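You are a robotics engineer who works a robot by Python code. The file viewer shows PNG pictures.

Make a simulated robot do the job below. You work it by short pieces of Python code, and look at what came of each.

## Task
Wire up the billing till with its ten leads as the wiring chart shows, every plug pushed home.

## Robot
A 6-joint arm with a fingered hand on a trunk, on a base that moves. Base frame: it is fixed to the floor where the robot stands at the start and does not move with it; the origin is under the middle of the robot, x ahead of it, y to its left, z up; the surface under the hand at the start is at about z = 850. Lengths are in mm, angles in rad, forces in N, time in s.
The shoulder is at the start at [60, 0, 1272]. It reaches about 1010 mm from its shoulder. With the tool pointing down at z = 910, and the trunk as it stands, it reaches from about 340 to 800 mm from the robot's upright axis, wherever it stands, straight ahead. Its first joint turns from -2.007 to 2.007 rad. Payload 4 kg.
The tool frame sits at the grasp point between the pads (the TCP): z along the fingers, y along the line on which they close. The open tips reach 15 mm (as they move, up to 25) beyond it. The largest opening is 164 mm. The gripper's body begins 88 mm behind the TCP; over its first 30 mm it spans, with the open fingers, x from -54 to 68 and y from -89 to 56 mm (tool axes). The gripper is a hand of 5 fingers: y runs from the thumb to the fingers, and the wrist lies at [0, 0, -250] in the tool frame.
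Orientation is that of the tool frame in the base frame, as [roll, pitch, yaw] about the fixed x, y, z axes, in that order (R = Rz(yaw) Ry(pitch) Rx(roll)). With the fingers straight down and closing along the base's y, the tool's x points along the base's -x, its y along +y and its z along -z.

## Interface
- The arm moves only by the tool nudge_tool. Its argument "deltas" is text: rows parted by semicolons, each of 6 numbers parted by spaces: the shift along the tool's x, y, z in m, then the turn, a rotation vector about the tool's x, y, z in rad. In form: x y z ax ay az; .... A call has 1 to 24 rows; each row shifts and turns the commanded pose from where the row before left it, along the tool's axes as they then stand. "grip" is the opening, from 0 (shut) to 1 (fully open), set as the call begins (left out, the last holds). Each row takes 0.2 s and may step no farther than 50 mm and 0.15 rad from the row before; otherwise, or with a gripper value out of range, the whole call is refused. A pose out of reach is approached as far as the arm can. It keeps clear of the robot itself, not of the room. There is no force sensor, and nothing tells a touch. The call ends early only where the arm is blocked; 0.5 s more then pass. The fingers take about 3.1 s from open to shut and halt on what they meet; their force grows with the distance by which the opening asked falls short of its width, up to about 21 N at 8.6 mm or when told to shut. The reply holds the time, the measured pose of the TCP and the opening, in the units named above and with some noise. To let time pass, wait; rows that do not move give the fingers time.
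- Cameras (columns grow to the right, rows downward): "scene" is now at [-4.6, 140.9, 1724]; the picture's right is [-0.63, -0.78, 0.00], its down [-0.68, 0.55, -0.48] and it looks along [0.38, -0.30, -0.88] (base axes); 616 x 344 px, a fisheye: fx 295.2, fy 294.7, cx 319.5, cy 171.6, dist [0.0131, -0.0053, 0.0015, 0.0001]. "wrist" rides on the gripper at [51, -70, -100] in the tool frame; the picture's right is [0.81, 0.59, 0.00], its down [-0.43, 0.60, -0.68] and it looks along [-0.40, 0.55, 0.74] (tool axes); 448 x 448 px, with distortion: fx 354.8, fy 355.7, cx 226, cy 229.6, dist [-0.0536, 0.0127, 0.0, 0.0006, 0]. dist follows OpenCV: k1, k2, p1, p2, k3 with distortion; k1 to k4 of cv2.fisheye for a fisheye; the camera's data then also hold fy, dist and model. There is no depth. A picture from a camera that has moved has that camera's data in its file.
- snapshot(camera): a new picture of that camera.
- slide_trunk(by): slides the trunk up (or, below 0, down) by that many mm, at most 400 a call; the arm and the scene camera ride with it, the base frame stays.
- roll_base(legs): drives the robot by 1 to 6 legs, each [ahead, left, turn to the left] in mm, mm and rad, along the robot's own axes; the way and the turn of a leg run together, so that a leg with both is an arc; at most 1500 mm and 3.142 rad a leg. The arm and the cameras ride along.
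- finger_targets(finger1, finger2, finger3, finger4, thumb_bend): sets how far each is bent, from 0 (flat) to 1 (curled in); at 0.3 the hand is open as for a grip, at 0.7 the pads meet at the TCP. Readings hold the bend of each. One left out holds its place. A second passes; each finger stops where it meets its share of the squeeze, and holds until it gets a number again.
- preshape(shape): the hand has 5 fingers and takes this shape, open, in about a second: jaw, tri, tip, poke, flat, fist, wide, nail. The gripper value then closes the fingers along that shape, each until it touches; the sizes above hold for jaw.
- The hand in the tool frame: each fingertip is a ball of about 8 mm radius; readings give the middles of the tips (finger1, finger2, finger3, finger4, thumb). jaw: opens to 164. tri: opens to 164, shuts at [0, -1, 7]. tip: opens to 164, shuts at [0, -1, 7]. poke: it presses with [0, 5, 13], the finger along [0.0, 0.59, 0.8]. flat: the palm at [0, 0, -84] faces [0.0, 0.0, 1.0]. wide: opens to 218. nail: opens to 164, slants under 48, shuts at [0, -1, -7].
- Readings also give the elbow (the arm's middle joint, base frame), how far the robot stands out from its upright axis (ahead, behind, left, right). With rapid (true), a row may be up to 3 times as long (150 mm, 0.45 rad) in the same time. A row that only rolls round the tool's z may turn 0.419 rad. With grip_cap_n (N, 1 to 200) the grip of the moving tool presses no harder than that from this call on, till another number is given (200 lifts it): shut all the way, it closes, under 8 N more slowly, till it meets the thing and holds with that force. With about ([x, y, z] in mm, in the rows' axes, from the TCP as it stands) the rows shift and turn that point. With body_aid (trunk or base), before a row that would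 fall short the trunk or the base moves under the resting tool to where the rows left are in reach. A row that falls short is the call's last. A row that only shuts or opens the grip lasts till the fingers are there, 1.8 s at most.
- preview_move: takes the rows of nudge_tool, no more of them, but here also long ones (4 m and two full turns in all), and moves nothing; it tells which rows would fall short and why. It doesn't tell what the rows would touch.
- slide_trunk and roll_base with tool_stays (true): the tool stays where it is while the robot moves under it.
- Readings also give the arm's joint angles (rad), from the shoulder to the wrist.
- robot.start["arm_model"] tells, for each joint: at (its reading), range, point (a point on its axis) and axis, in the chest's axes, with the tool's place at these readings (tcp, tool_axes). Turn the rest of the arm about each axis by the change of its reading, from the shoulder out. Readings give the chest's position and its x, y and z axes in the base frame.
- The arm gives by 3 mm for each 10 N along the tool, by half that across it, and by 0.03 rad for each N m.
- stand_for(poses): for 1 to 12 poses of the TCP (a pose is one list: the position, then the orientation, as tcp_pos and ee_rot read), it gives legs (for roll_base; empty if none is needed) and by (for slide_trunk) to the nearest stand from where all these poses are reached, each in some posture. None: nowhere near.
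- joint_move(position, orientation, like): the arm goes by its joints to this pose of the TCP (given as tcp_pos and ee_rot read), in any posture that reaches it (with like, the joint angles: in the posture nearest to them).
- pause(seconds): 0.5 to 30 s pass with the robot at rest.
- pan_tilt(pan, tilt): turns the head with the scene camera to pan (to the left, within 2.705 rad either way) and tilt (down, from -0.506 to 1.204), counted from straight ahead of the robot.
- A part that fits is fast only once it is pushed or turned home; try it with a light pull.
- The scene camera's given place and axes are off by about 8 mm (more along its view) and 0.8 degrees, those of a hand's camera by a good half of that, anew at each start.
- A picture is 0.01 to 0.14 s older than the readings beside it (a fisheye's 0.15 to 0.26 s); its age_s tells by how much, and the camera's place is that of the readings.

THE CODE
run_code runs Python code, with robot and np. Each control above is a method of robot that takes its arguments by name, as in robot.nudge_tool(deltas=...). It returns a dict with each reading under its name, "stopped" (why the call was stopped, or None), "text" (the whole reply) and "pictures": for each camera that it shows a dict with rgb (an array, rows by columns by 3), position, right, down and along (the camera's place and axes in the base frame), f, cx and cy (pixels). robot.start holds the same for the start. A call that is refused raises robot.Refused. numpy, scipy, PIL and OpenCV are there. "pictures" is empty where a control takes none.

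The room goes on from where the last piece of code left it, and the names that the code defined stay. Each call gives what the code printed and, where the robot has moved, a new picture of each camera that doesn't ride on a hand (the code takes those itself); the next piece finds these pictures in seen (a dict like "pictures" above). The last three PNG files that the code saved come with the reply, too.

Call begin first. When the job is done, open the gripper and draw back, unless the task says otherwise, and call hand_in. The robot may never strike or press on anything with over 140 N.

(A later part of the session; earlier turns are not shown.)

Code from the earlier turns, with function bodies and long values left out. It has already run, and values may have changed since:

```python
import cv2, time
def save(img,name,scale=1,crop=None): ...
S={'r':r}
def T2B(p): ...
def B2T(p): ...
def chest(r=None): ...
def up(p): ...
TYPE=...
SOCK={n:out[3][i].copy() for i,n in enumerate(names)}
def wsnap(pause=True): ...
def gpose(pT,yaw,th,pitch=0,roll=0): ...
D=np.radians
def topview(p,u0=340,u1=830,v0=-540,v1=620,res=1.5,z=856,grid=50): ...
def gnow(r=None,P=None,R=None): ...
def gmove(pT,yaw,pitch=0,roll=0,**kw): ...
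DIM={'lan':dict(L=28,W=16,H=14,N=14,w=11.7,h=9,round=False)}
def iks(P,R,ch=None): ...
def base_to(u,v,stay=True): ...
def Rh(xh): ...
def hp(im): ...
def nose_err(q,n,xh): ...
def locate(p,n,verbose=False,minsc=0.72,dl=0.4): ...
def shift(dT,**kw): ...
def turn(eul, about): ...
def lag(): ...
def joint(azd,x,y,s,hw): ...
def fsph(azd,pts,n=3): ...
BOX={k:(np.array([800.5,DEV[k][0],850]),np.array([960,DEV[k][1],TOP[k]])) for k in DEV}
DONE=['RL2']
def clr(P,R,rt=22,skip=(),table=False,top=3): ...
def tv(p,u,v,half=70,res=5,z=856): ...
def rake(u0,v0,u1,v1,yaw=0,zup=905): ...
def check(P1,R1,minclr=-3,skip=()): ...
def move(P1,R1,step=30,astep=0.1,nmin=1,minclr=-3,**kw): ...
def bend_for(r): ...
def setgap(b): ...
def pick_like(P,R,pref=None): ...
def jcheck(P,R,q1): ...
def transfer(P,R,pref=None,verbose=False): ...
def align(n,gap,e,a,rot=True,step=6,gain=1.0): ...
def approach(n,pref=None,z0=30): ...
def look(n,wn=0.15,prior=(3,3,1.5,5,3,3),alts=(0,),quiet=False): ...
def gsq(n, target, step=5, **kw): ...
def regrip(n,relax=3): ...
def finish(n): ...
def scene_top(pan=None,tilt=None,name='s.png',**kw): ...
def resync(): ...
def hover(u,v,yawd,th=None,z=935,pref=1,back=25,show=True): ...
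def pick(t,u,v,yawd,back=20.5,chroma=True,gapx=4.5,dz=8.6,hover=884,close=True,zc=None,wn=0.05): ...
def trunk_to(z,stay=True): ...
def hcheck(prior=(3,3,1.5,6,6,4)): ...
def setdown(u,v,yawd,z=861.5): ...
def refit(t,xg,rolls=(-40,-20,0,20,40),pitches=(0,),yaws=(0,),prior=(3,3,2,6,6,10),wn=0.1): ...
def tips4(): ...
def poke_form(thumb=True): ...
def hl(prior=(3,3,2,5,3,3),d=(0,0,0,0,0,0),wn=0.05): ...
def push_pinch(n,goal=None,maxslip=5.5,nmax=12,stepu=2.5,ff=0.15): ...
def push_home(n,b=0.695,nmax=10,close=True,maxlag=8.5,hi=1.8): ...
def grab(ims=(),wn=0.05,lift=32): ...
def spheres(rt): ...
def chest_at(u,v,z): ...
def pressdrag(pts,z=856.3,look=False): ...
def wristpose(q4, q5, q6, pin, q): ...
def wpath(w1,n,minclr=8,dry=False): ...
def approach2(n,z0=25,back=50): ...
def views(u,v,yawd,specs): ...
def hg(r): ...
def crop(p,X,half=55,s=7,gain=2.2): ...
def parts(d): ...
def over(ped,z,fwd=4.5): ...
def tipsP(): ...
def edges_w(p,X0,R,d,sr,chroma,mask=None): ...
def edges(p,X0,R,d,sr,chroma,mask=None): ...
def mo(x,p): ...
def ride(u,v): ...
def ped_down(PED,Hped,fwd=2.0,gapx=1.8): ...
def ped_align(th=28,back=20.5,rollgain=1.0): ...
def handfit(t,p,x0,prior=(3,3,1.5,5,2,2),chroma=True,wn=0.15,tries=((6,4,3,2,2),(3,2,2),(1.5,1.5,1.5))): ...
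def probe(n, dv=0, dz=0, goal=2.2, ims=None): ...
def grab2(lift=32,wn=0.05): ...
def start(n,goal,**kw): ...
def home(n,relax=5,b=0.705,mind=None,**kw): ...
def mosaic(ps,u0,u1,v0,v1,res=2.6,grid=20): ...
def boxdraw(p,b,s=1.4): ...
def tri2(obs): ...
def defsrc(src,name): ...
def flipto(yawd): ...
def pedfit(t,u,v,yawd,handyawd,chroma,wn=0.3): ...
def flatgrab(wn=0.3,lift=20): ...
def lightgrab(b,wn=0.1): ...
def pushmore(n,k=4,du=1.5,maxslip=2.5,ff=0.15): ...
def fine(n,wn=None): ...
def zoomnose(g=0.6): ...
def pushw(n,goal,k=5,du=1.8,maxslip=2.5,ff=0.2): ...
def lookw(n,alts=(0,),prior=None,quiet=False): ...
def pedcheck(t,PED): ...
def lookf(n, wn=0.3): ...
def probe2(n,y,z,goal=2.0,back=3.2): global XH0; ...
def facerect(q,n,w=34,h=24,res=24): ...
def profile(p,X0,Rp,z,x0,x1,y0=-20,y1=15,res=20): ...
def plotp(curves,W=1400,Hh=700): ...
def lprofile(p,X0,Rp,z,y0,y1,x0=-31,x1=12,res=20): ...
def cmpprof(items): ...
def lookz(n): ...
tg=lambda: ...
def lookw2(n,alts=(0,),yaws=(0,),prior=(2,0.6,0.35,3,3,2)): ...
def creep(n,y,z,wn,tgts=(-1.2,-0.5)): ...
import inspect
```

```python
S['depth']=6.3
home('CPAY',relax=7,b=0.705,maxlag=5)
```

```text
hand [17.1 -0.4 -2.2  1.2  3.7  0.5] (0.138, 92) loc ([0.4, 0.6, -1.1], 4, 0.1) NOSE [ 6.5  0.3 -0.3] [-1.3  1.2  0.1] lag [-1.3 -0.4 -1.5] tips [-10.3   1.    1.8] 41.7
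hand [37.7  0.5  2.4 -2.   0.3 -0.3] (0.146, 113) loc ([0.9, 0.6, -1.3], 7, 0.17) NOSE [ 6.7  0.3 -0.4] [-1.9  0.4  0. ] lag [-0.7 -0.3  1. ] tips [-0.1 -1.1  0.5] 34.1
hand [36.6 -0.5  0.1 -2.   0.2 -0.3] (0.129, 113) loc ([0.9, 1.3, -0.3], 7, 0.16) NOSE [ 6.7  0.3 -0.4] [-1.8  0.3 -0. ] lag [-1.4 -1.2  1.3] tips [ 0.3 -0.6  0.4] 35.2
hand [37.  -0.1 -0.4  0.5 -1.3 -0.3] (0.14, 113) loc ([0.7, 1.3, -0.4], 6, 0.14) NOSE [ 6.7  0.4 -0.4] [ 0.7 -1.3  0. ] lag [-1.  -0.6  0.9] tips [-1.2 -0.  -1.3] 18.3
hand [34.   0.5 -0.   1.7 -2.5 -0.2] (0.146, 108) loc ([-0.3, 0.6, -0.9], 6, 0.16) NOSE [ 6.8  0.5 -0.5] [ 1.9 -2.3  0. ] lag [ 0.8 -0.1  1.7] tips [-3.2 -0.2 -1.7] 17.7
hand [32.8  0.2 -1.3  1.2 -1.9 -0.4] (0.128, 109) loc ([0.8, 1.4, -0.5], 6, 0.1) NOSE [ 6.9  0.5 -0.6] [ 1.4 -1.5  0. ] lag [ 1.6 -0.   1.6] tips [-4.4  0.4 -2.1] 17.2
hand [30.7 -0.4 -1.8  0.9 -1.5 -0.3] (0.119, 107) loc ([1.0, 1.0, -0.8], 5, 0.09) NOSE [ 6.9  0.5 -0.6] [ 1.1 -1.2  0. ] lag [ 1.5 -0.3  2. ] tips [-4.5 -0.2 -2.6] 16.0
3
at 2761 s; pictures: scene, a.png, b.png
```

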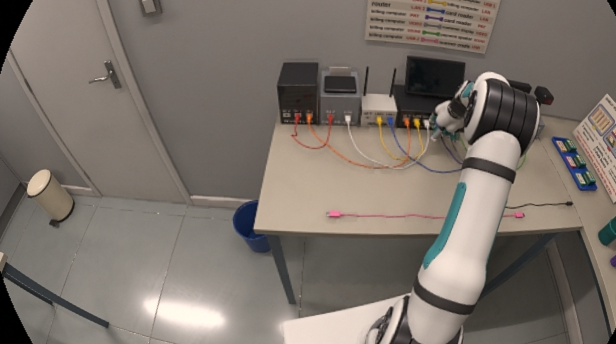

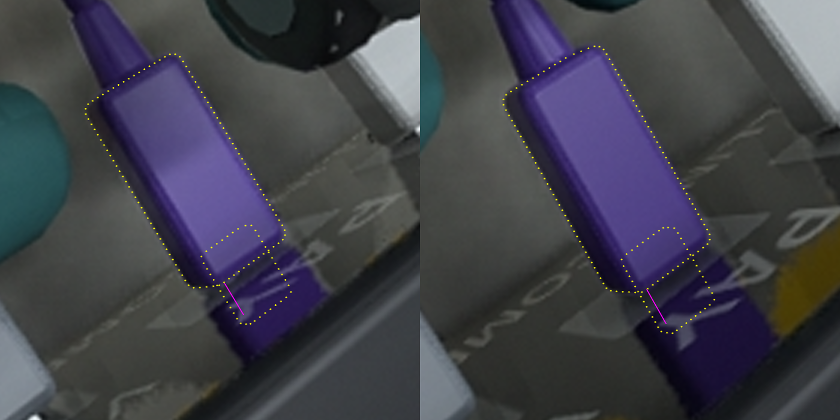

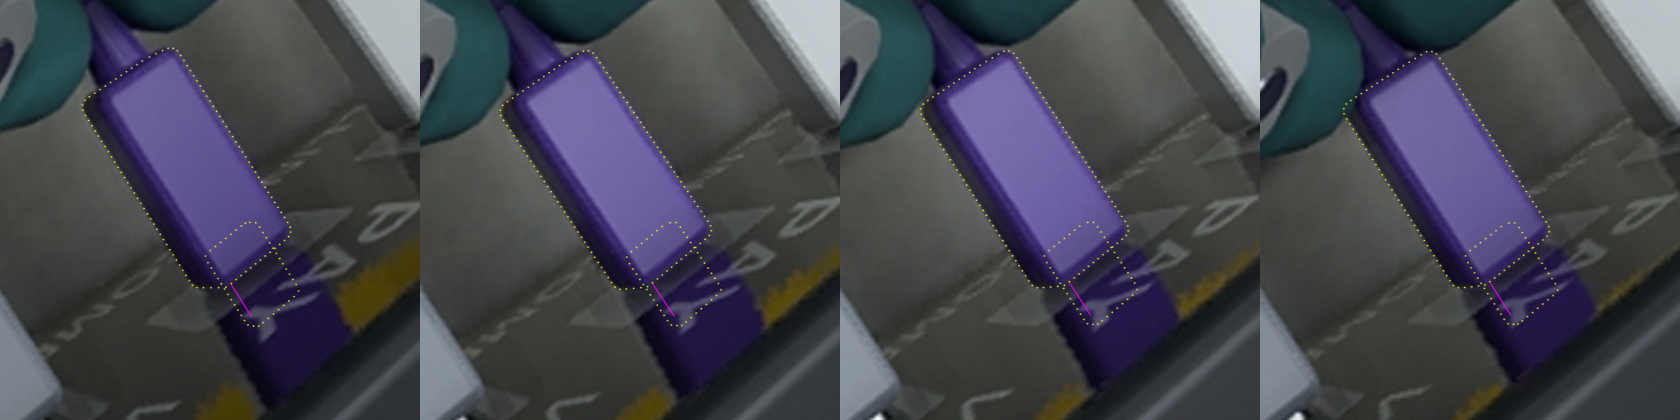

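```python
finish('CPAY'); shift([-50,0,10]); 
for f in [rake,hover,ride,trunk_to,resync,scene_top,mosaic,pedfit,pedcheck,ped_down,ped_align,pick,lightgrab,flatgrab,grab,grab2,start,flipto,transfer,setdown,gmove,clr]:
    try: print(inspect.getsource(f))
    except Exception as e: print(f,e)
```

```text
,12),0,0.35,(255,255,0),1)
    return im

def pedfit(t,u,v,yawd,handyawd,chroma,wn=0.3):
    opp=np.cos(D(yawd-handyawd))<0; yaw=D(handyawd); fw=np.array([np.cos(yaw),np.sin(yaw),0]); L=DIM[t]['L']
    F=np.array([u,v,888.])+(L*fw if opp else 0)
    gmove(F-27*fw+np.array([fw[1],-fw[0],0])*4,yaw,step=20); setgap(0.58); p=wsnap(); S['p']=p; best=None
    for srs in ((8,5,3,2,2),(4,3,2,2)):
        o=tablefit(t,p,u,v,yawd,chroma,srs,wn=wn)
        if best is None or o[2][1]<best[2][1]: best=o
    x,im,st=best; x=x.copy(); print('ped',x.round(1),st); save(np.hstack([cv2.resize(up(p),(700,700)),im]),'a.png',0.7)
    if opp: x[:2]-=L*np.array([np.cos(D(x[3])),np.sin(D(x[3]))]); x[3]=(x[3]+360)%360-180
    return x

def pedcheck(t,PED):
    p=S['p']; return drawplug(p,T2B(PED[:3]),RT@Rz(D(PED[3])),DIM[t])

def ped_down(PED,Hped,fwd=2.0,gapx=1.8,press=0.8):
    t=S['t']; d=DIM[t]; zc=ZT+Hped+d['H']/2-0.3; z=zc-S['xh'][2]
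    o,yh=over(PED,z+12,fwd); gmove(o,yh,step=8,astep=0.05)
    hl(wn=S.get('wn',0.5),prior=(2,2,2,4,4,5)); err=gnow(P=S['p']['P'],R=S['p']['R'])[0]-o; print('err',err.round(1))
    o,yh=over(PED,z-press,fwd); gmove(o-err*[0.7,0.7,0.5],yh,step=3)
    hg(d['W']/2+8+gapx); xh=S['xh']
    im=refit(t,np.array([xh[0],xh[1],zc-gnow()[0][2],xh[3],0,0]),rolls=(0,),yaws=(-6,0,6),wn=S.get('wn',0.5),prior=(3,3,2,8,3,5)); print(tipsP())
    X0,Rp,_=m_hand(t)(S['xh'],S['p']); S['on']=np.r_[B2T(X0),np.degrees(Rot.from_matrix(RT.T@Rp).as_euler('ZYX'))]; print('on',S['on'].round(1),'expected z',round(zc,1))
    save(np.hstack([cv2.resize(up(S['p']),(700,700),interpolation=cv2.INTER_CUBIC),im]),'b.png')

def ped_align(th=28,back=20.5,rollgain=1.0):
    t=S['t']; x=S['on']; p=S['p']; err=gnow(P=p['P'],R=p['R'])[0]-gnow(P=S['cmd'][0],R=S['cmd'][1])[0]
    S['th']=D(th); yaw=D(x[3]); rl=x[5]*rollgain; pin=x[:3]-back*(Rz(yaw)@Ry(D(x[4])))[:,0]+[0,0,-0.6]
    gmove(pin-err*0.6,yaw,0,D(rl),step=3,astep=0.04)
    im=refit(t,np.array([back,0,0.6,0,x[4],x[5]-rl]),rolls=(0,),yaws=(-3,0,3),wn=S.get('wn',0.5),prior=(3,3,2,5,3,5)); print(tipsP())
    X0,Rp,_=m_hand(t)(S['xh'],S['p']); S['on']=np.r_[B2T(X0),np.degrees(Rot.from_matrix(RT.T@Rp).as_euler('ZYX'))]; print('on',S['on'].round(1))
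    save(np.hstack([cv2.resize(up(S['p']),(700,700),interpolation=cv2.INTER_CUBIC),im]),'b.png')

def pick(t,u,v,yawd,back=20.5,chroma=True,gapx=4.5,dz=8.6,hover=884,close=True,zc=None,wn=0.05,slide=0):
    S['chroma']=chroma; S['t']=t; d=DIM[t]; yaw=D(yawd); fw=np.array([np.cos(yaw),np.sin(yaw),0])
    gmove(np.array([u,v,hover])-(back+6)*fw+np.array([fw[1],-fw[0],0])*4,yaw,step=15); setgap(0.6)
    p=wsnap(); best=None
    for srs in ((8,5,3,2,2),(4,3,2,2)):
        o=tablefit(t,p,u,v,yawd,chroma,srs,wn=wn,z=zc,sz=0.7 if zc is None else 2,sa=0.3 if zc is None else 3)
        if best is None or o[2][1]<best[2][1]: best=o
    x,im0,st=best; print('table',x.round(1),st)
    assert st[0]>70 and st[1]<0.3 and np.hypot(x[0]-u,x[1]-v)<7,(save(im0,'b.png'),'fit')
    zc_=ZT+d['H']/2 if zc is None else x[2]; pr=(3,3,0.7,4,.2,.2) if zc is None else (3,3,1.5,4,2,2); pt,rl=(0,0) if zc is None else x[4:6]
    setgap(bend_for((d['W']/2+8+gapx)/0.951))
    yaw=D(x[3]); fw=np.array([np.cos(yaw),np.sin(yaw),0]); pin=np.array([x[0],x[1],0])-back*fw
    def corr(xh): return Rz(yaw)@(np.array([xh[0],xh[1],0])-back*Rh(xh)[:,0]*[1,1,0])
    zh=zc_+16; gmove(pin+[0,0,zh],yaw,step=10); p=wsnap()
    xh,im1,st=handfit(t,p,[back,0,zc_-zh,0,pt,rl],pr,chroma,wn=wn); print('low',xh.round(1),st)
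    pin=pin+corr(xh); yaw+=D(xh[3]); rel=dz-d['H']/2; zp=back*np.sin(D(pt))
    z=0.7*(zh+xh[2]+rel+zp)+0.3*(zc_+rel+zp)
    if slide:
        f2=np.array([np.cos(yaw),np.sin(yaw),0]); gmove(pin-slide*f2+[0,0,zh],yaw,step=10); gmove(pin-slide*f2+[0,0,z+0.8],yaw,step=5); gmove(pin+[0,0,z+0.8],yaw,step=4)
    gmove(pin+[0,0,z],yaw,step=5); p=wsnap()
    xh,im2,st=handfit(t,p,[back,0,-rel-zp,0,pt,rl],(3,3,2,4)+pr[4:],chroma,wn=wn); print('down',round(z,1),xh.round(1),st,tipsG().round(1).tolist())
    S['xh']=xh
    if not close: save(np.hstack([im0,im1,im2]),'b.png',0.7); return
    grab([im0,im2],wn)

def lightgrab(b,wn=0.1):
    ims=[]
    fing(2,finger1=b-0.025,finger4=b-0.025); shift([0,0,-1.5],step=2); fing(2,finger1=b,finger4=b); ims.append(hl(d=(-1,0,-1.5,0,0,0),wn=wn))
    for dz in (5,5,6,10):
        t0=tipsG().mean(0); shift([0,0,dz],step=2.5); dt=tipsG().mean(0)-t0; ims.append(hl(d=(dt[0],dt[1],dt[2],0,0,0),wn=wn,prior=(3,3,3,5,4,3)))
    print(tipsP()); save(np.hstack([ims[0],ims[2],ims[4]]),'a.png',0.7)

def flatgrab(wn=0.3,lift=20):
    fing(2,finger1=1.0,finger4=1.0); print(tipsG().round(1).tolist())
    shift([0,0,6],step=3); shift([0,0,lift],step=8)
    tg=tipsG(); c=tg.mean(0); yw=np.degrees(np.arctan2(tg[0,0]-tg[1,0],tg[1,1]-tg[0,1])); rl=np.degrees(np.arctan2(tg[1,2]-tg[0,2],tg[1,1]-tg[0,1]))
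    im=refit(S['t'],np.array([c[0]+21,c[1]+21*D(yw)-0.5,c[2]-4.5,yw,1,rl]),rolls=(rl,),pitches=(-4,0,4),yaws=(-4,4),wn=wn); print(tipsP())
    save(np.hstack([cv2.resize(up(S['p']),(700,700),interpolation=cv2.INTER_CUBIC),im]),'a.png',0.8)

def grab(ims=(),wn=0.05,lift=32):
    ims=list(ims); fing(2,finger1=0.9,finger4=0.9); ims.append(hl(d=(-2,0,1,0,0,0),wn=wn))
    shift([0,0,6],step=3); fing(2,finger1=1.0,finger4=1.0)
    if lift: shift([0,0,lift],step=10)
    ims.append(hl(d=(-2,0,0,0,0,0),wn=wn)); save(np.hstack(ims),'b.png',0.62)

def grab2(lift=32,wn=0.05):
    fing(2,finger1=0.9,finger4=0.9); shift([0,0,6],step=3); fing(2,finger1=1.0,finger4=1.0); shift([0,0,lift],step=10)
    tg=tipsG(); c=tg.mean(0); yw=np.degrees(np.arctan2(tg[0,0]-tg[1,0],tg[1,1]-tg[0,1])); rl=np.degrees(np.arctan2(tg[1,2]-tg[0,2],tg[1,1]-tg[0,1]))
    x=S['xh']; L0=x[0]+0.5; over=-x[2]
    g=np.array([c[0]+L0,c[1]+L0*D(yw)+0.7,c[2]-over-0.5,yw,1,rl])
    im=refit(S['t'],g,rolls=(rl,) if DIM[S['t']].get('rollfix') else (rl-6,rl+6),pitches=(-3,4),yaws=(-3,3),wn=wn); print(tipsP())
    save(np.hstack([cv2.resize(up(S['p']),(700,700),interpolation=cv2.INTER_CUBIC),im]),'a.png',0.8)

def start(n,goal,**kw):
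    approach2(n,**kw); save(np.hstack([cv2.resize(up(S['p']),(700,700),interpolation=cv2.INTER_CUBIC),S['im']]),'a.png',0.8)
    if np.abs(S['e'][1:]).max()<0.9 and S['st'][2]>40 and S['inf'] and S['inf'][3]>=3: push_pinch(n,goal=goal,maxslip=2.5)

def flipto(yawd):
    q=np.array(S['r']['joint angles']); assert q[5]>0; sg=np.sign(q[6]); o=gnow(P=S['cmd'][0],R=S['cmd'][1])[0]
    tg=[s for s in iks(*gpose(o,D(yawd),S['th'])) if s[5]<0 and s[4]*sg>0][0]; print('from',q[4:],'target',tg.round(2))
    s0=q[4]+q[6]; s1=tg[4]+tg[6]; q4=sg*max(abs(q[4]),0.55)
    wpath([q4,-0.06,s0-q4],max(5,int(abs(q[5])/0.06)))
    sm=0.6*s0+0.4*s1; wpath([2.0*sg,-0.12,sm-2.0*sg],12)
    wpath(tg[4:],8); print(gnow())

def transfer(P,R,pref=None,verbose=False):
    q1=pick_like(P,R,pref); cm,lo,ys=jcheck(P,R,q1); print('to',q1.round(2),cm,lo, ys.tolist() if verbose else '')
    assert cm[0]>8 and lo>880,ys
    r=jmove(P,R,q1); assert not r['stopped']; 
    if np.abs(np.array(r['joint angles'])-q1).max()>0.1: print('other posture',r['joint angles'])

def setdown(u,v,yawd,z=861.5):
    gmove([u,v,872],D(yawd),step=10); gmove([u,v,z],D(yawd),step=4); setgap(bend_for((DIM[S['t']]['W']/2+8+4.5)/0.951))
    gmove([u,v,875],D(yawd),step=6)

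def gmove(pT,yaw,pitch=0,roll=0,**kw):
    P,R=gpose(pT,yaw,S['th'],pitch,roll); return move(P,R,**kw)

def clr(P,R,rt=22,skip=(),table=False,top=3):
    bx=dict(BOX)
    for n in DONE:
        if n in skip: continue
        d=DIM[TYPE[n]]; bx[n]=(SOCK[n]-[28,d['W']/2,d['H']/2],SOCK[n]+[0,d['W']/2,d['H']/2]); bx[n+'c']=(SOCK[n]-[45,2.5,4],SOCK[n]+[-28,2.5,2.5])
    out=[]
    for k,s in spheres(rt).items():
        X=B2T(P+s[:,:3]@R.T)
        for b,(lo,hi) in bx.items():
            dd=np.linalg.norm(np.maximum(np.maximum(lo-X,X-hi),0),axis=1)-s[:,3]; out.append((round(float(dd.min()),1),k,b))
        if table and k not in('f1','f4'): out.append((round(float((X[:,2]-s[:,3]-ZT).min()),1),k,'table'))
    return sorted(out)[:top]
at 2768 s; pictures: scene, c.png
```

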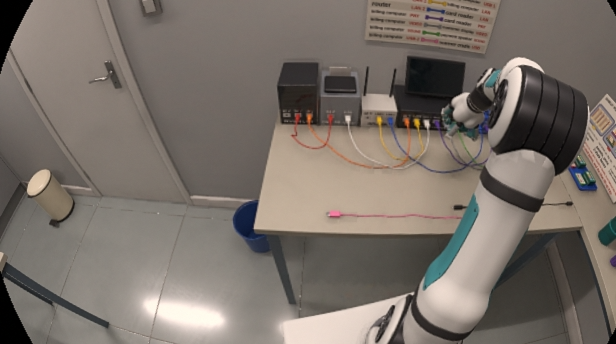

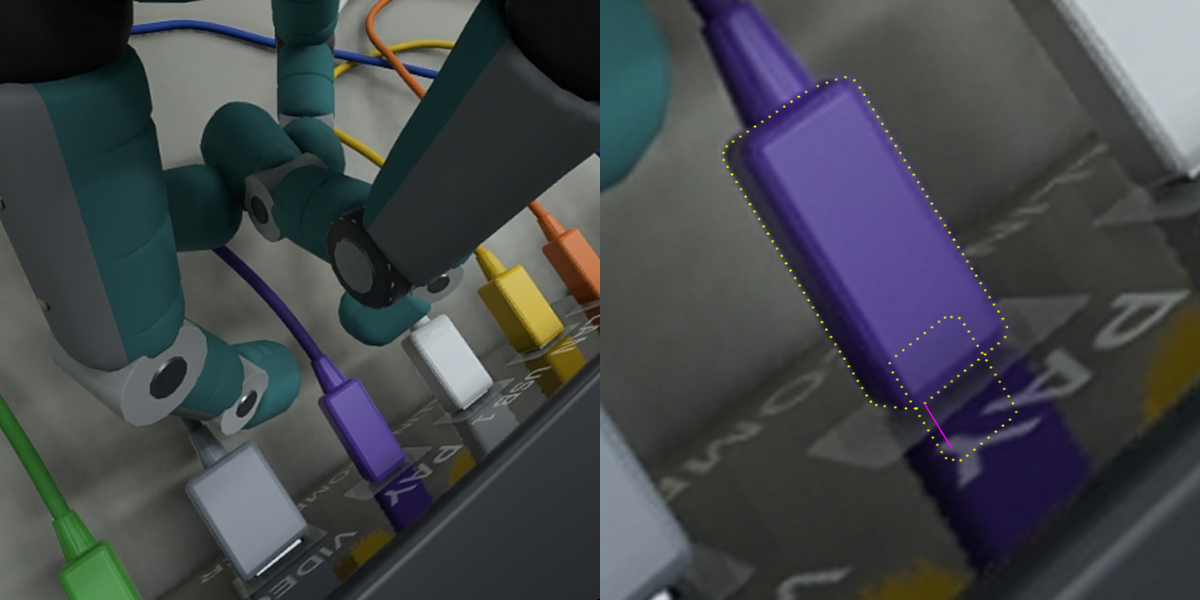

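```python
print(DONE, {k:v.round(1).tolist() for k,v in SOCK.items()}, TYPE, {k:(np.array(v[0]).round(0).tolist(),np.array(v[1]).round(0).tolist()) for k,v in BOX.items()})
```

```text
['RL2', 'RL1', 'B24', 'P24', 'P19', 'BUSB', 'C19', 'CLAN', 'SSND', 'CU1', 'CSND', 'KLAN', 'KPAY', 'DVID', 'CVID', 'CPAY'] {'P12': [800.0, 553.8, 894.3], 'P24': [799.9, 513.5, 894.5], 'P19': [799.7, 473.3, 894.7], 'B24': [799.5, 400.2, 895.1], 'BUSB': [799.8, 340.0, 895.0], 'R12': [799.9, 270.9, 895.1], 'RL1': [800.0, 230.8, 895.3], 'RL2': [800.2, 190.8, 895.4], 'C19': [800.8, 131.9, 895.1], 'CLAN': [800.7, 93.8, 895.3], 'CU1': [800.6, 55.8, 895.7], 'CPAY': [800.8, 17.8, 895.7], 'CVID': [800.7, -20.1, 895.9], 'CSND': [800.6, -57.9, 896.1], 'CU2': [800.9, -96.0, 896.0], 'KLAN': [800.9, -154.8, 896.4], 'KPAY': [800.9, -192.7, 896.5], 'DVID': [801.3, -273.4, 896.4], 'SSND': [801.8, -368.0, 896.4], 'NUSB': [802.5, -448.8, 896.1]} {'P12': 'bar', 'P24': 'bar', 'P19': 'bar', 'B24': 'bar', 'BUSB': 'usbs', 'R12': 'bar', 'RL1': 'lan', 'RL2': 'lan', 'C19': 'bar', 'CLAN': 'lan', 'CU1': 'usbs', 'CPAY': 'pay', 'CVID': 'vid', 'CSND': 'snd', 'CU2': 'usb', 'KLAN': 'lan', 'KPAY': 'pay', 'DVID': 'vid', 'SSND': 'snd', 'NUSB': 'usb'} {'P': ([800.0, 447.0, 850.0], [960, 578, 1055]), 'B': ([800.0, 303.0, 850.0], [960, 437, 990]), 'R': ([800.0, 168.0, 850.0], [960, 293, 931]), 'C': ([800.0, -121.0, 850.0], [960, 157, 935]), 'K': ([800.0, -214.0, 850.0], [960, -133, 936]), 'D': ([800.0, -319.0, 850.0], [960, -227, 931]), 'S': ([800.0, -405.0, 850.0], [960, -331, 994]), 'N': ([800.0, -483.0, 850.0], [960, -414, 936]), 'scanhead': ([816, -480, 1012], [900, -422, 1066]), 'disphead': ([830, -350, 1010], [880, -195, 1095]), 'monitor': ([870, -100, 935], [950, 135, 1100]), 'tray': ([530, -705, 850], [760, -565, 900]), 'poleN':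 ([825, -465, 930], [860, -432, 1010]), 'poleD': ([835, -287, 930], [865, -260, 1020])}
at 2768 s; pictures: none, as the robot has not moved
```

```python
trunk_to(1170); resync()
print(gnow(), S['r']['joint angles'], S['r'].keys())
S['th']=D(28)
gmove([600,200,990],D(0),step=40)
scene_top(u0=350,u1=850,v0=-600,v1=620,res=1.3)
```

```text
(array([679.716,  18.366, 991.982]), array([0.218, 0.146, 0.344])) [0.689, 0.525, 0.0, 1.766, 0.518, 0.44, 2.274] dict_keys(['stopped', 'text', 'time', 'tcp_pos', 'ee_rot', 'grip_width', 'shape', 'bend', 'fingertips', 'joint angles', 'elbow', 'trunk travel left (down, up)', 'robot x, y, heading', 'stands out', 'chest position', 'chest axes', 'head pan, tilt', 'pictures'])
at 2773 s; pictures: scene, s.png
```

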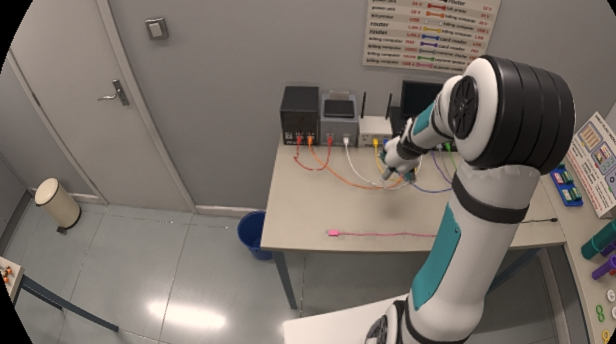

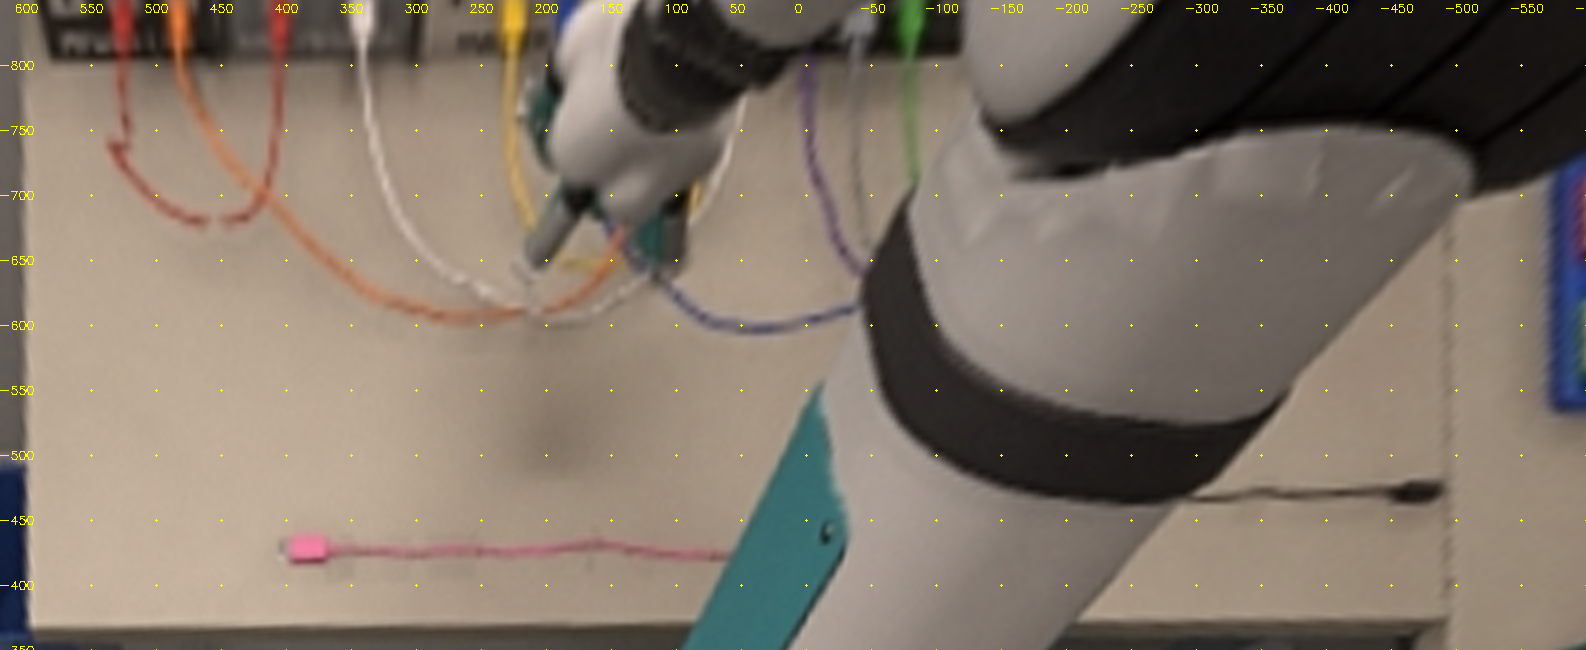

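```python
print(S['r']['robot x, y, heading'])
hover(470,0,0,28,z=950,show=False)
save(topview(S['p'],380,640,-130,130,3.2,856,20),'a.png')
```

```text
[59.1, 223.1, 0.001]
clear at pick [(10.0, 'c2', 'table'), (10.0, 'c3', 'table')]
to [1.01 0.23 0.   2.38 1.12 0.37 1.35] (101.0, 'c2', 'table') 950
at 2777 s; pictures: scene, a.png
```

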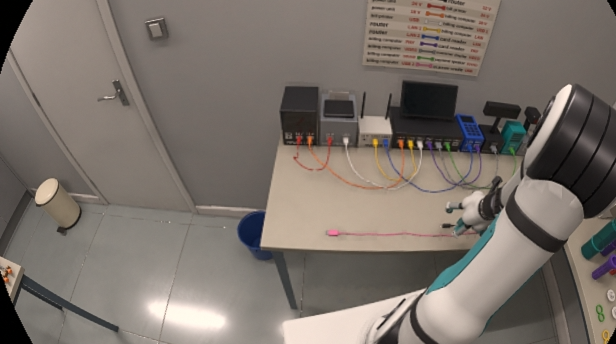

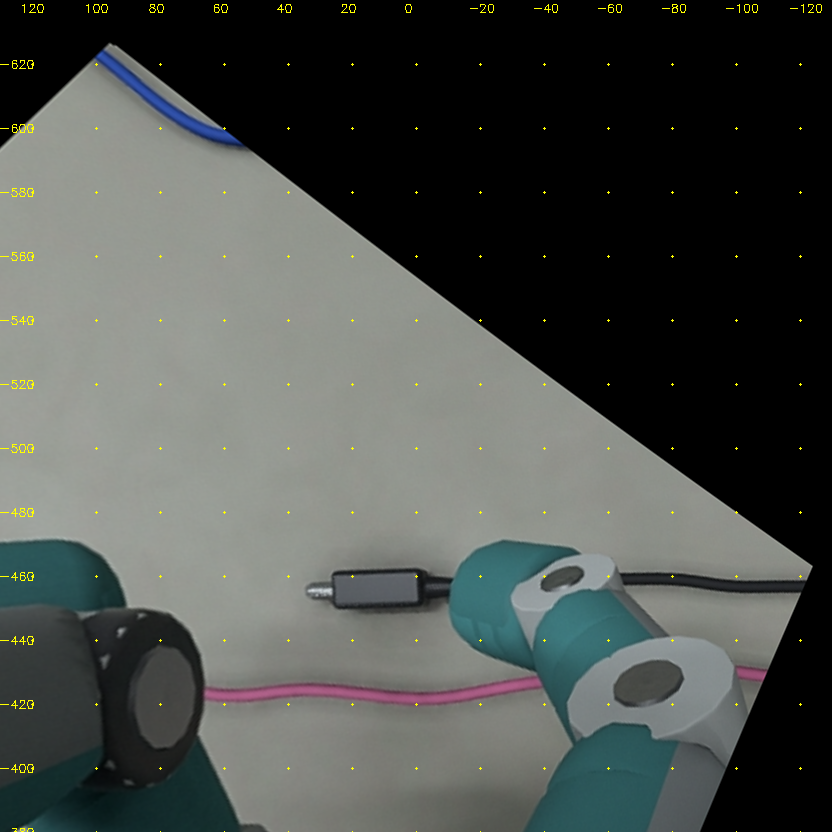

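```python
rake(441,-22,530,-22,0,905)
gmove([490,0,950],0); setgap(0.55); p=wsnap(); S['p']=p
save(topview(p,380,640,-130,130,3.2,856,20),'a.png')
```

```text
at 2792 s; pictures: scene, a.png
```

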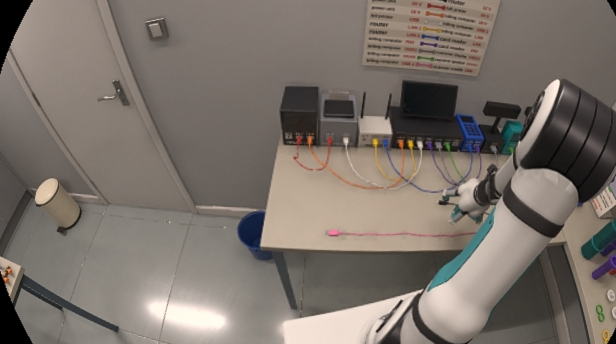

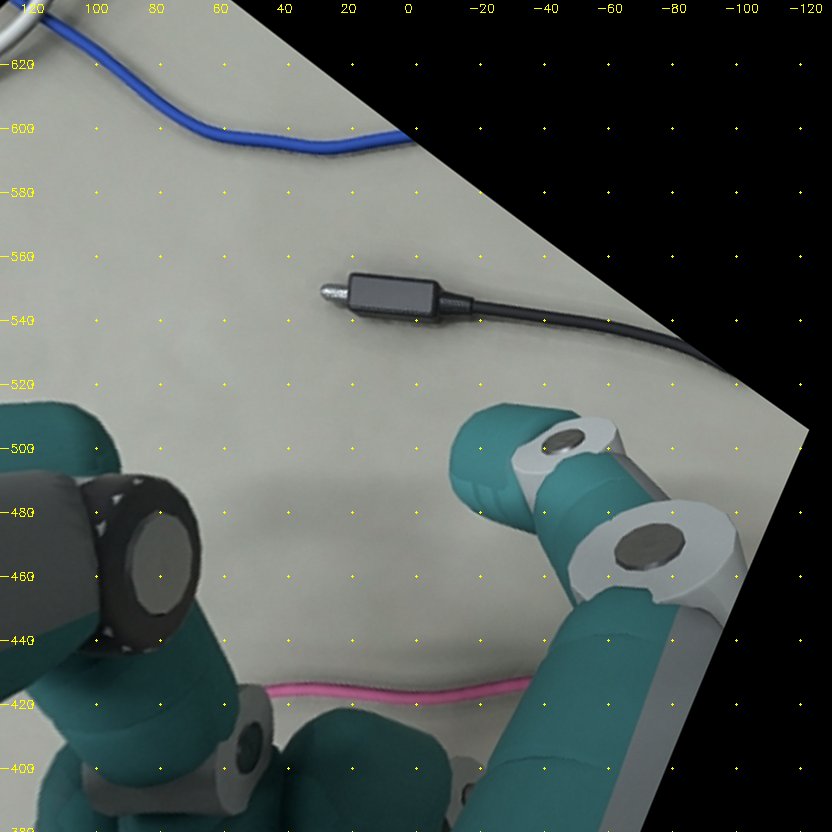

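```python
print(B2T(np.r_[S['r']['robot x, y, heading'][:2],0]), S['r']['stands out'],S['r']['chest position'])
```

```text
[  2.164 230.811   0.   ] [444.0, 341.0, 313.0, 418.0] [60.1, 224.6, 1167.2]
at 2792 s; pictures: none, as the robot has not moved
```

```python
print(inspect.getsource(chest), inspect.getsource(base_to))
cp0,cR0=chest()
def sols(o,yawd,th,bv,tz,bu=2):
    ch=(T2B([bu,bv,0])+[1,1.5,tz],cR0)
    return [s.round(2).tolist() for s in iks(*gpose(np.array(o,float),D(yawd),D(th)),ch)]
for bv in (-100,-150,-190):
    print('base',bv)
    print(' pick',sols([426,-199,859],-90,28,bv,1170))
    print(' ped',sols([468,-466,868],-91,28,bv,1170))
    print(' ped32',sols([468,-466,868],-91,32,bv,1170))
    print(' pre',sols([700,-494,915],-38,32,bv,1070))
    print(' ins',sols([775,-449,896],0,32,bv,1070))
for th in (28,30,32,34): print(th,clr(*gpose(np.array([802.5-12,-448.8,896]),0,D(th)),14), clr(*gpose(np.array([802.5-28,-448.8,896]),0,D(th)),14,table=True))
print(clr(*gpose(np.array([468,-466,868]),D(-91),D(32)),22,table=True))
```

```text
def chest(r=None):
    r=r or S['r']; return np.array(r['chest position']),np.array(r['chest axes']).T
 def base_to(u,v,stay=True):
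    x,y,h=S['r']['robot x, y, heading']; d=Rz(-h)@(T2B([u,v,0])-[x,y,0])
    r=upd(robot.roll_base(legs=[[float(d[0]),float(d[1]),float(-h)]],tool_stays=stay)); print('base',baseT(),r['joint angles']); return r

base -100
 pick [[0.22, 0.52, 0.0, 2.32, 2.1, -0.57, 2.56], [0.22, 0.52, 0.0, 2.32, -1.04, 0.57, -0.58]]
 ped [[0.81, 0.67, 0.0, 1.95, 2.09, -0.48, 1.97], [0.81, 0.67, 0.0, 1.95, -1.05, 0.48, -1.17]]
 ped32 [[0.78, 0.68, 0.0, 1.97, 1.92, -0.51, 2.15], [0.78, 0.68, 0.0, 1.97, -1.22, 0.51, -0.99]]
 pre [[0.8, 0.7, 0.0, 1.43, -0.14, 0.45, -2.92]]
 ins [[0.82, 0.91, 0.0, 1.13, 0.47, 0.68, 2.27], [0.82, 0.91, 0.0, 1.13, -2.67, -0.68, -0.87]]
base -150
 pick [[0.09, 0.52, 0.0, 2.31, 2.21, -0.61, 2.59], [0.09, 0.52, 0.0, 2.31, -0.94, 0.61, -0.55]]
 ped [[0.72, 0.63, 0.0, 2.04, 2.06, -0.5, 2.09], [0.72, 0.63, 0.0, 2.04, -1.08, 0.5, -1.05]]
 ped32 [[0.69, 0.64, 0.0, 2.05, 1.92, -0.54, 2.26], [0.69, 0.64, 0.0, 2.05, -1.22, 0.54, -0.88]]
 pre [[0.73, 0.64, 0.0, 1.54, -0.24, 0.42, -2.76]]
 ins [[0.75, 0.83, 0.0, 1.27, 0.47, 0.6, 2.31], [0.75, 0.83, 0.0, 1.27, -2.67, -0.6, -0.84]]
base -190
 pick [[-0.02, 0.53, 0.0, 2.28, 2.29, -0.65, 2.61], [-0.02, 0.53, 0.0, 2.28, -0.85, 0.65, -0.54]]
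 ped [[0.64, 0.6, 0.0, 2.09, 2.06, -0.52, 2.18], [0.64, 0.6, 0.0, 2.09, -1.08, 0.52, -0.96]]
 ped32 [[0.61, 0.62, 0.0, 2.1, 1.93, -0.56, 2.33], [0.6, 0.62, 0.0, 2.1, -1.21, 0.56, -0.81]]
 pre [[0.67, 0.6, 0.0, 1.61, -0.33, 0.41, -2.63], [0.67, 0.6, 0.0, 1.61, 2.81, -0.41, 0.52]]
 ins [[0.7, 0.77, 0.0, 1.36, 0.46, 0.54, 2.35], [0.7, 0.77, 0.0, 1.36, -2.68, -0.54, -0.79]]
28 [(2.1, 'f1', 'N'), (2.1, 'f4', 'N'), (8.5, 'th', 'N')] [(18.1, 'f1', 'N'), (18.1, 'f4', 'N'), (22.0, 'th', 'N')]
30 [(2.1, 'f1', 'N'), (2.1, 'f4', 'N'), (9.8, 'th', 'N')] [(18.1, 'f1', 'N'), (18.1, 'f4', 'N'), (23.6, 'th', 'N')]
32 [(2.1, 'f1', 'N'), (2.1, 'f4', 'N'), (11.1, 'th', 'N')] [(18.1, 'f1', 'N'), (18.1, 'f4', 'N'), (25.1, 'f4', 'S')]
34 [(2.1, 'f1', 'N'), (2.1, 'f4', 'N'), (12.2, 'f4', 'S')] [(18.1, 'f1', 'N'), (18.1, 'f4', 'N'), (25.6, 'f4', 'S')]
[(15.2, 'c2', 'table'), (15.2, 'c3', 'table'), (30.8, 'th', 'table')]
at 2792 s; pictures: none, as the robot has not moved
```

```python
print([c for c in clr(*gpose(np.array([802.5-16,-448.8,896]),0,D(30)),14,top=40) if c[2] in('scanhead','poleN','disphead')][:4])
S['th']=D(30)
transfer(*gpose(np.array([450,130,960]),D(-90),S['th']),1)
ride(2,-190); print(gnow())
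hover(468,-485.5,-91,30,z=945,show=False)
save(topview(S['p'],380,600,-560,-300,3.2,856,20),'a.png')
```

```text
[(18.4, 'cam', 'scanhead'), (33.3, 'th', 'poleN'), (34.3, 'th', 'scanhead'), (38.2, 'cam', 'poleN')]
to [ 0.21  0.28  0.    2.28 -0.79  0.78 -0.9 ] (90.2, 'c3', 'table') 921 
base (array([  -2.62 , -183.348]), -0.012) [0.208, 0.278, 0.0, 2.281, -0.792, 0.78, -0.897]
(array([ 444.712, -283.165,  959.453]), array([-90.206,  -0.114,  -0.057]))
clear at pick [(8.1, 'c2', 'table'), (8.1, 'c3', 'table')]
to [ 0.61  0.42  0.    2.11 -0.92  0.63 -1.15] (94.1, 'c2', 'table') 945
at 2803 s; pictures: scene, a.png
```

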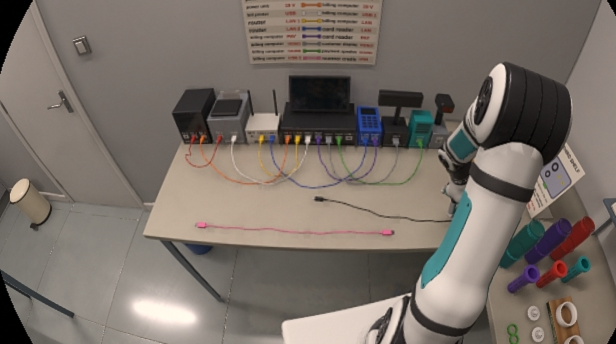

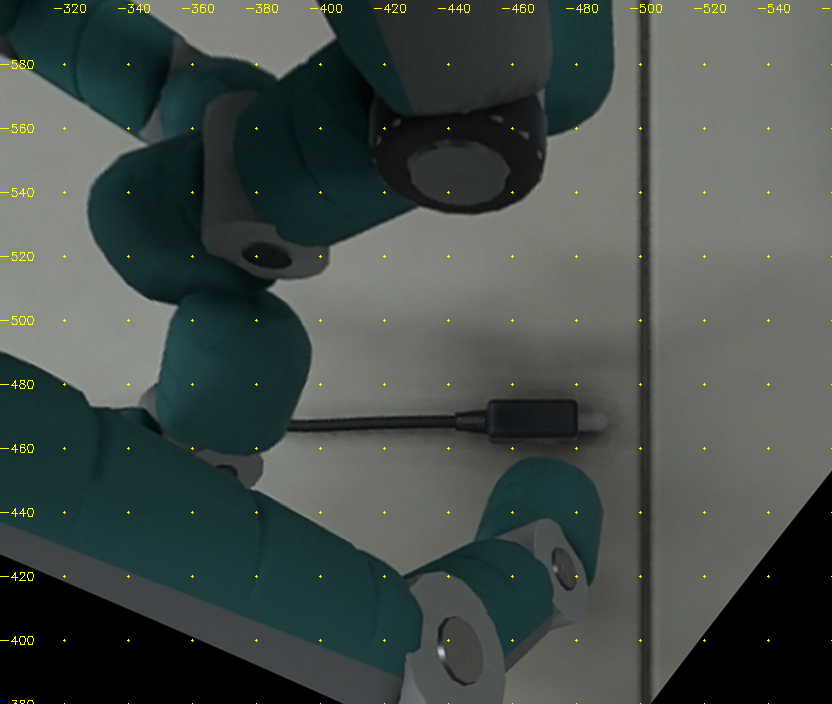

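```python
S['th']=D(28)
PED=pedfit('bar',468.5,-480,-90,-90,False)
shift([0,0,50],step=25)
hover(426,-218,-90,28,z=935,show=False)
save(tv(S['p'],430,-210,70,5),'b.png')
```

```text
ped [ 467.5 -479.6  855.8  -89.7   -0.     0.1] (123, 0.191)
clear at pick [(10.0, 'c2', 'table'), (10.0, 'c3', 'table')]
to [-0.03  0.32  0.    2.3  -0.69  0.79 -0.74] (86.0, 'c2', 'table') 934
at 2810 s; pictures: scene, a.png, b.png
```

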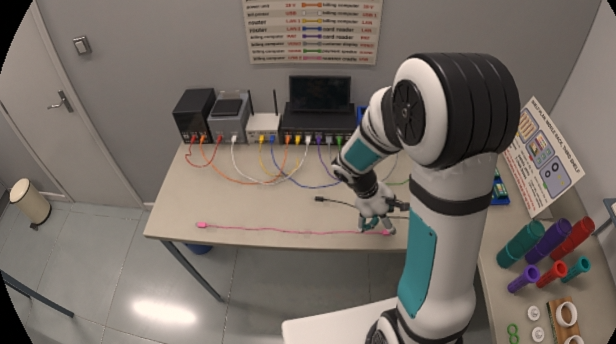

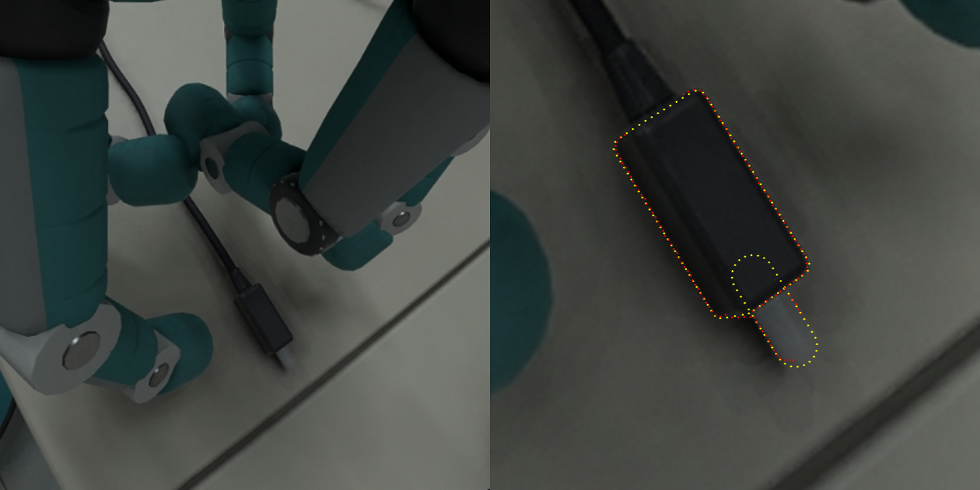

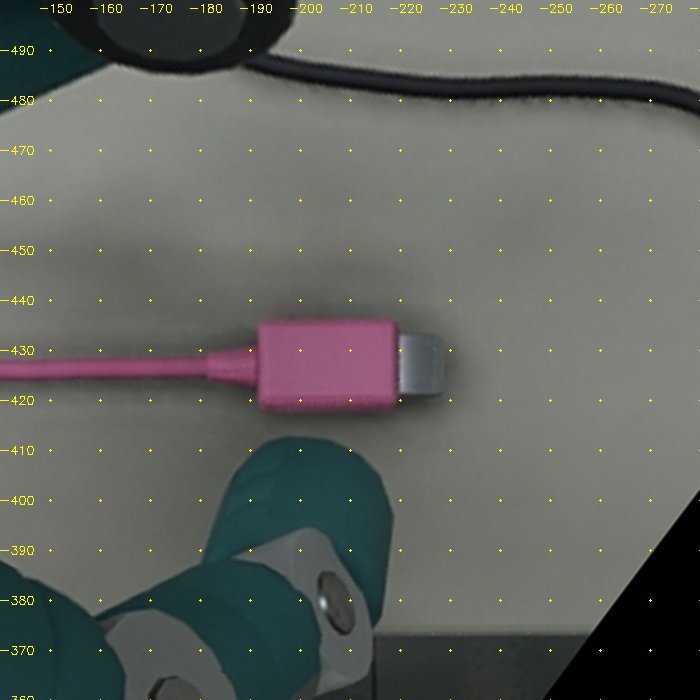

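```python
pick('usb',427,-219.5,-90,back=19,dz=7.6,gapx=1.5,close=False,chroma=True,wn=0.2)
p=wsnap()
for t in ('usb','usbs'):
    xh,im,st=handfit(t,p,S['xh'],(3,3,2,4,.2,.2),True,wn=0.3); print(t,xh.round(2),st); save(im,t+'.png')
```

```text
table [ 426.1 -218.6  856.2  -89.7    0.    -0. ] (138, 0.165)
low [ 19.6   0.5 -15.3  -0.4   0.   -0. ] (114, 0.2, 61)
down 858.7 [18.5 -0.8 -3.   0.2  0.  -0. ] (141, 0.175, 84) [[0.4, -17.3, 0.1], [0.5, 17.9, 0.5]]
usb [18.52 -1.29 -3.21  0.19  0.01 -0.  ] (132, 0.164, 83)
usbs [18.72 -0.74 -4.5   0.4   0.02  0.  ] (155, 0.184, 79)
at 2817 s; pictures: scene, b.png, usb.png, usbs.png
```

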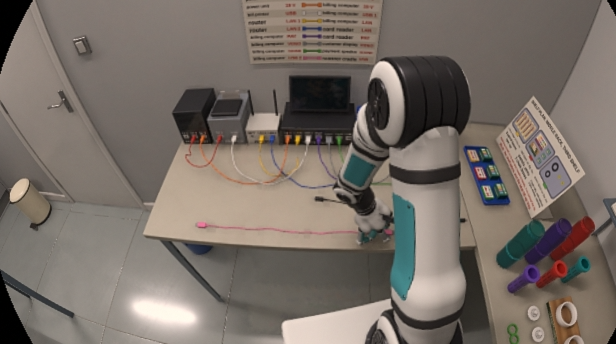

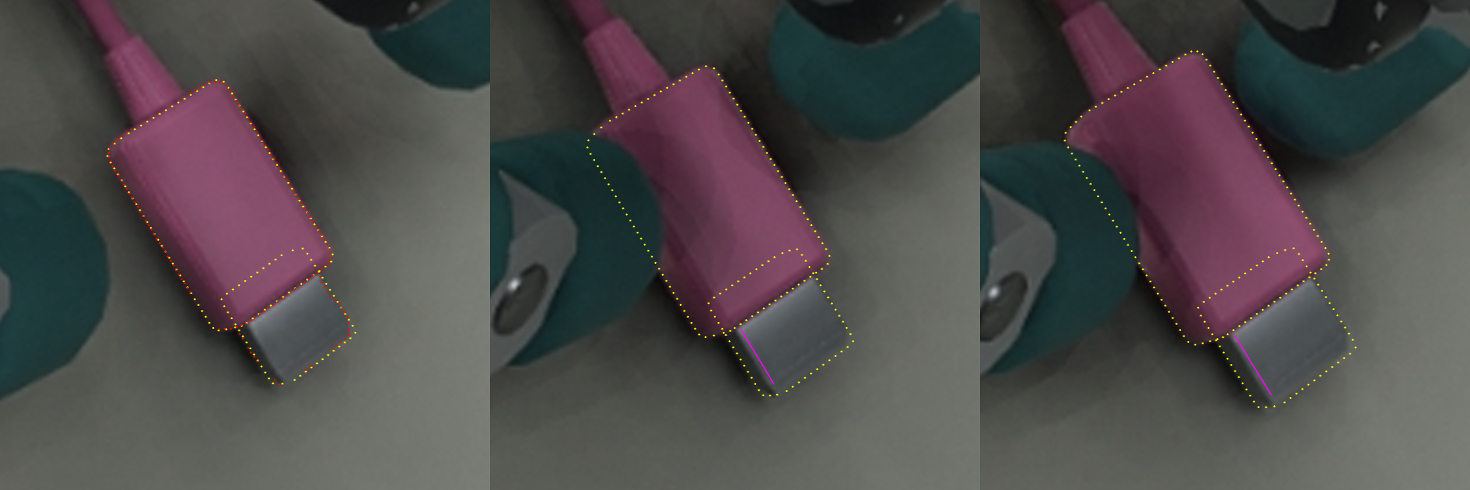

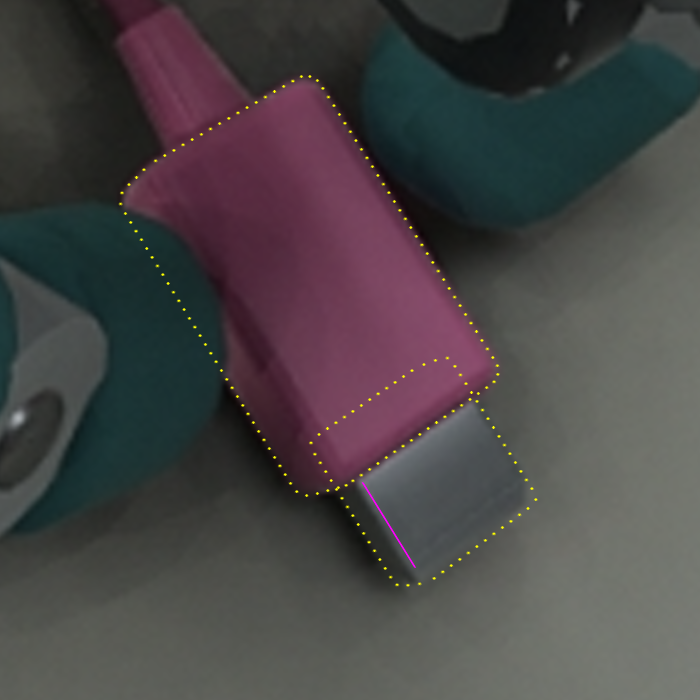

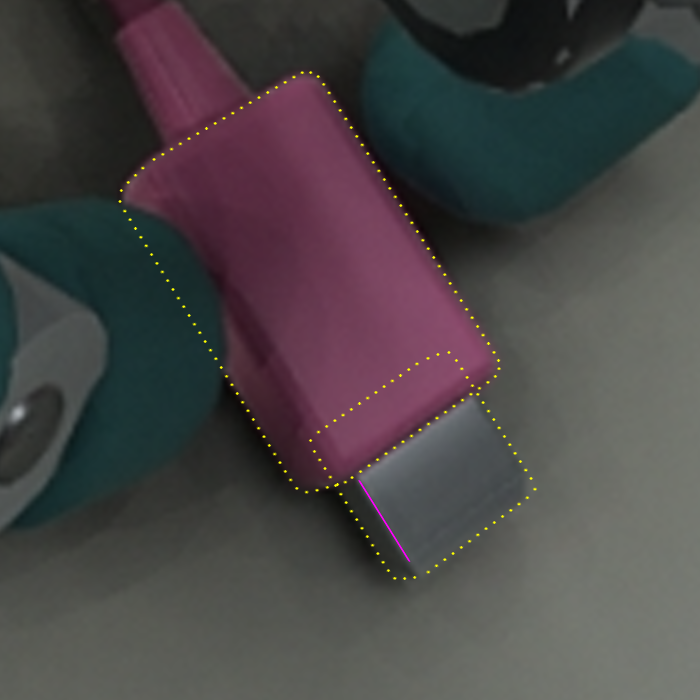

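```python
DIM['usb'].update(w=11.9,h=5.5,N=9.1)
lightgrab(0.705,wn=0.2); print(S['r']['bend'])
```

```text
hand [19.5 -1.8 -5.8 -1.3  1.3 -0. ] (0.164, 64) [[1.2, -14.3, -1.5], [1.4, 13.8, -2.3]] tips over centre 3.5 gap 28.1 z 862.3
hand [19.2 -1.4 -7.4 -1.1  1.  -0. ] (0.16, 63) [[-0.4, -13.1, -4.1], [0.9, 15.0, -4.0]] tips over centre 3.0 gap 28.1 z 864.1
hand [18.9 -0.8 -9.9  0.7  0.6 -0. ] (0.163, 64) [[0.6, -14.5, -5.0], [-0.2, 15.1, -5.6]] tips over centre 4.4 gap 29.6 z 867.3
hand [19.  -0.8 -9.9  1.   0.2 -0. ] (0.17, 65) [[-0.7, -14.3, -6.6], [-0.3, 13.9, -5.2]] tips over centre 3.9 gap 28.2 z 873.5
hand [ 19.   -0.7 -10.    1.3   0.1  -0. ] (0.153, 69) [[-0.7, -14.3, -6.6], [-0.3, 13.9, -5.2]] tips over centre 4.1 gap 28.2 z 882.2
[[-20.0, -13.2, 3.4], [-19.0, 15.0, 4.8]]
[0.64, 0.76, 0.76, 0.64, 1.0]
at 2828 s; pictures: scene, a.png
```

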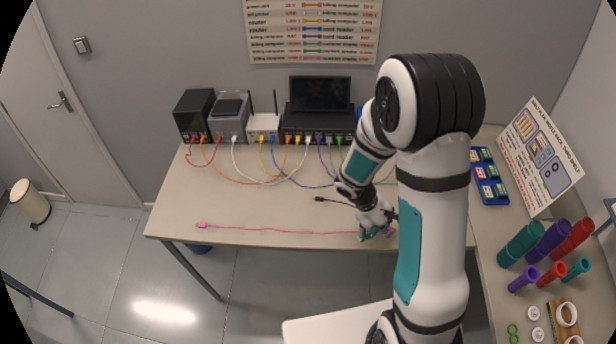

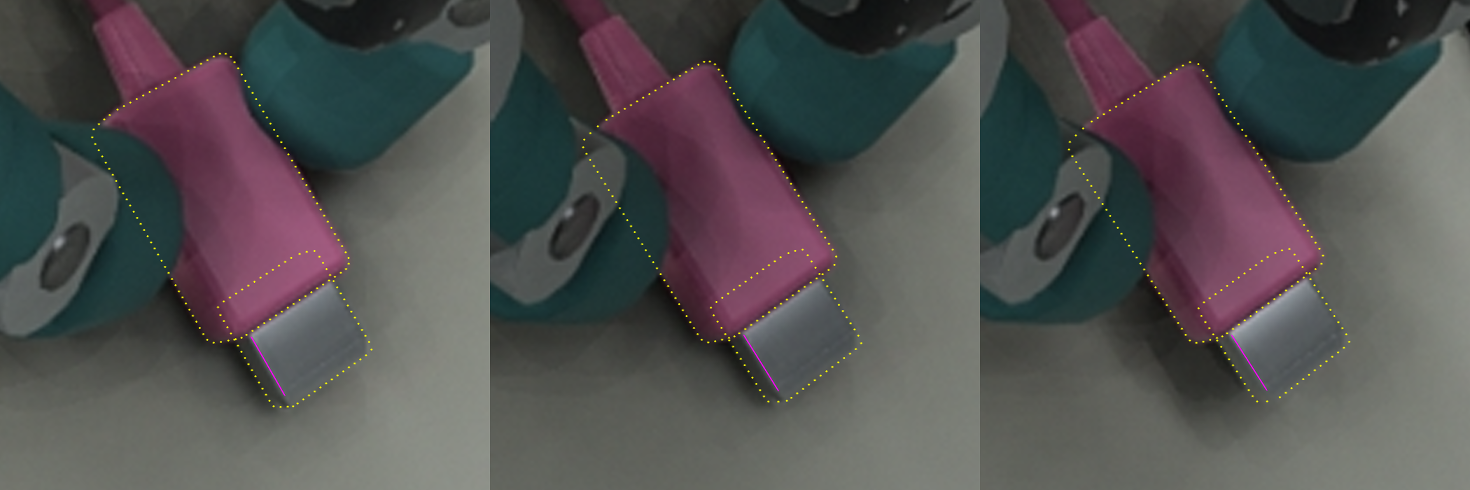

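```python
o,yh=over(PED,887,2.0); print(o,np.degrees(yh))
gmove([450,-270,885],D(-84),step=7,astep=0.03); hl(wn=0.2)
gmove([o[0]+3,-380,887],D(-90),step=7,astep=0.03); hl(wn=0.2)
gmove(o+[0,-14,0],yh,step=7,astep=0.03); gmove(o,yh,step=5); im=hl(wn=0.2)
save(np.hstack([cv2.resize(up(S['p']),(700,700)),pedcheck('bar',PED),im]),'a.png',0.75)
```

```text
[ 468.484 -462.59   887.   ] -90.96905643403112
hand [19.  -0.7 -9.8  1.3 -0.3 -0. ] (0.158, 68) [[-0.7, -14.3, -6.6], [-0.3, 13.9, -5.2]] tips over centre 4.0 gap 28.2 z 886.1
hand [19.1 -0.8 -9.4  0.9 -1.1 -0. ] (0.155, 68) [[-0.7, -14.3, -6.6], [-0.3, 13.9, -5.2]] tips over centre 3.9 gap 28.2 z 887.5
hand [19.  -0.8 -9.5  1.1 -0.7 -0. ] (0.125, 67) [[-0.7, -14.3, -6.6], [-0.3, 13.9, -5.2]] tips over centre 3.8 gap 28.2 z 887.7
at 2841 s; pictures: scene, a.png
```

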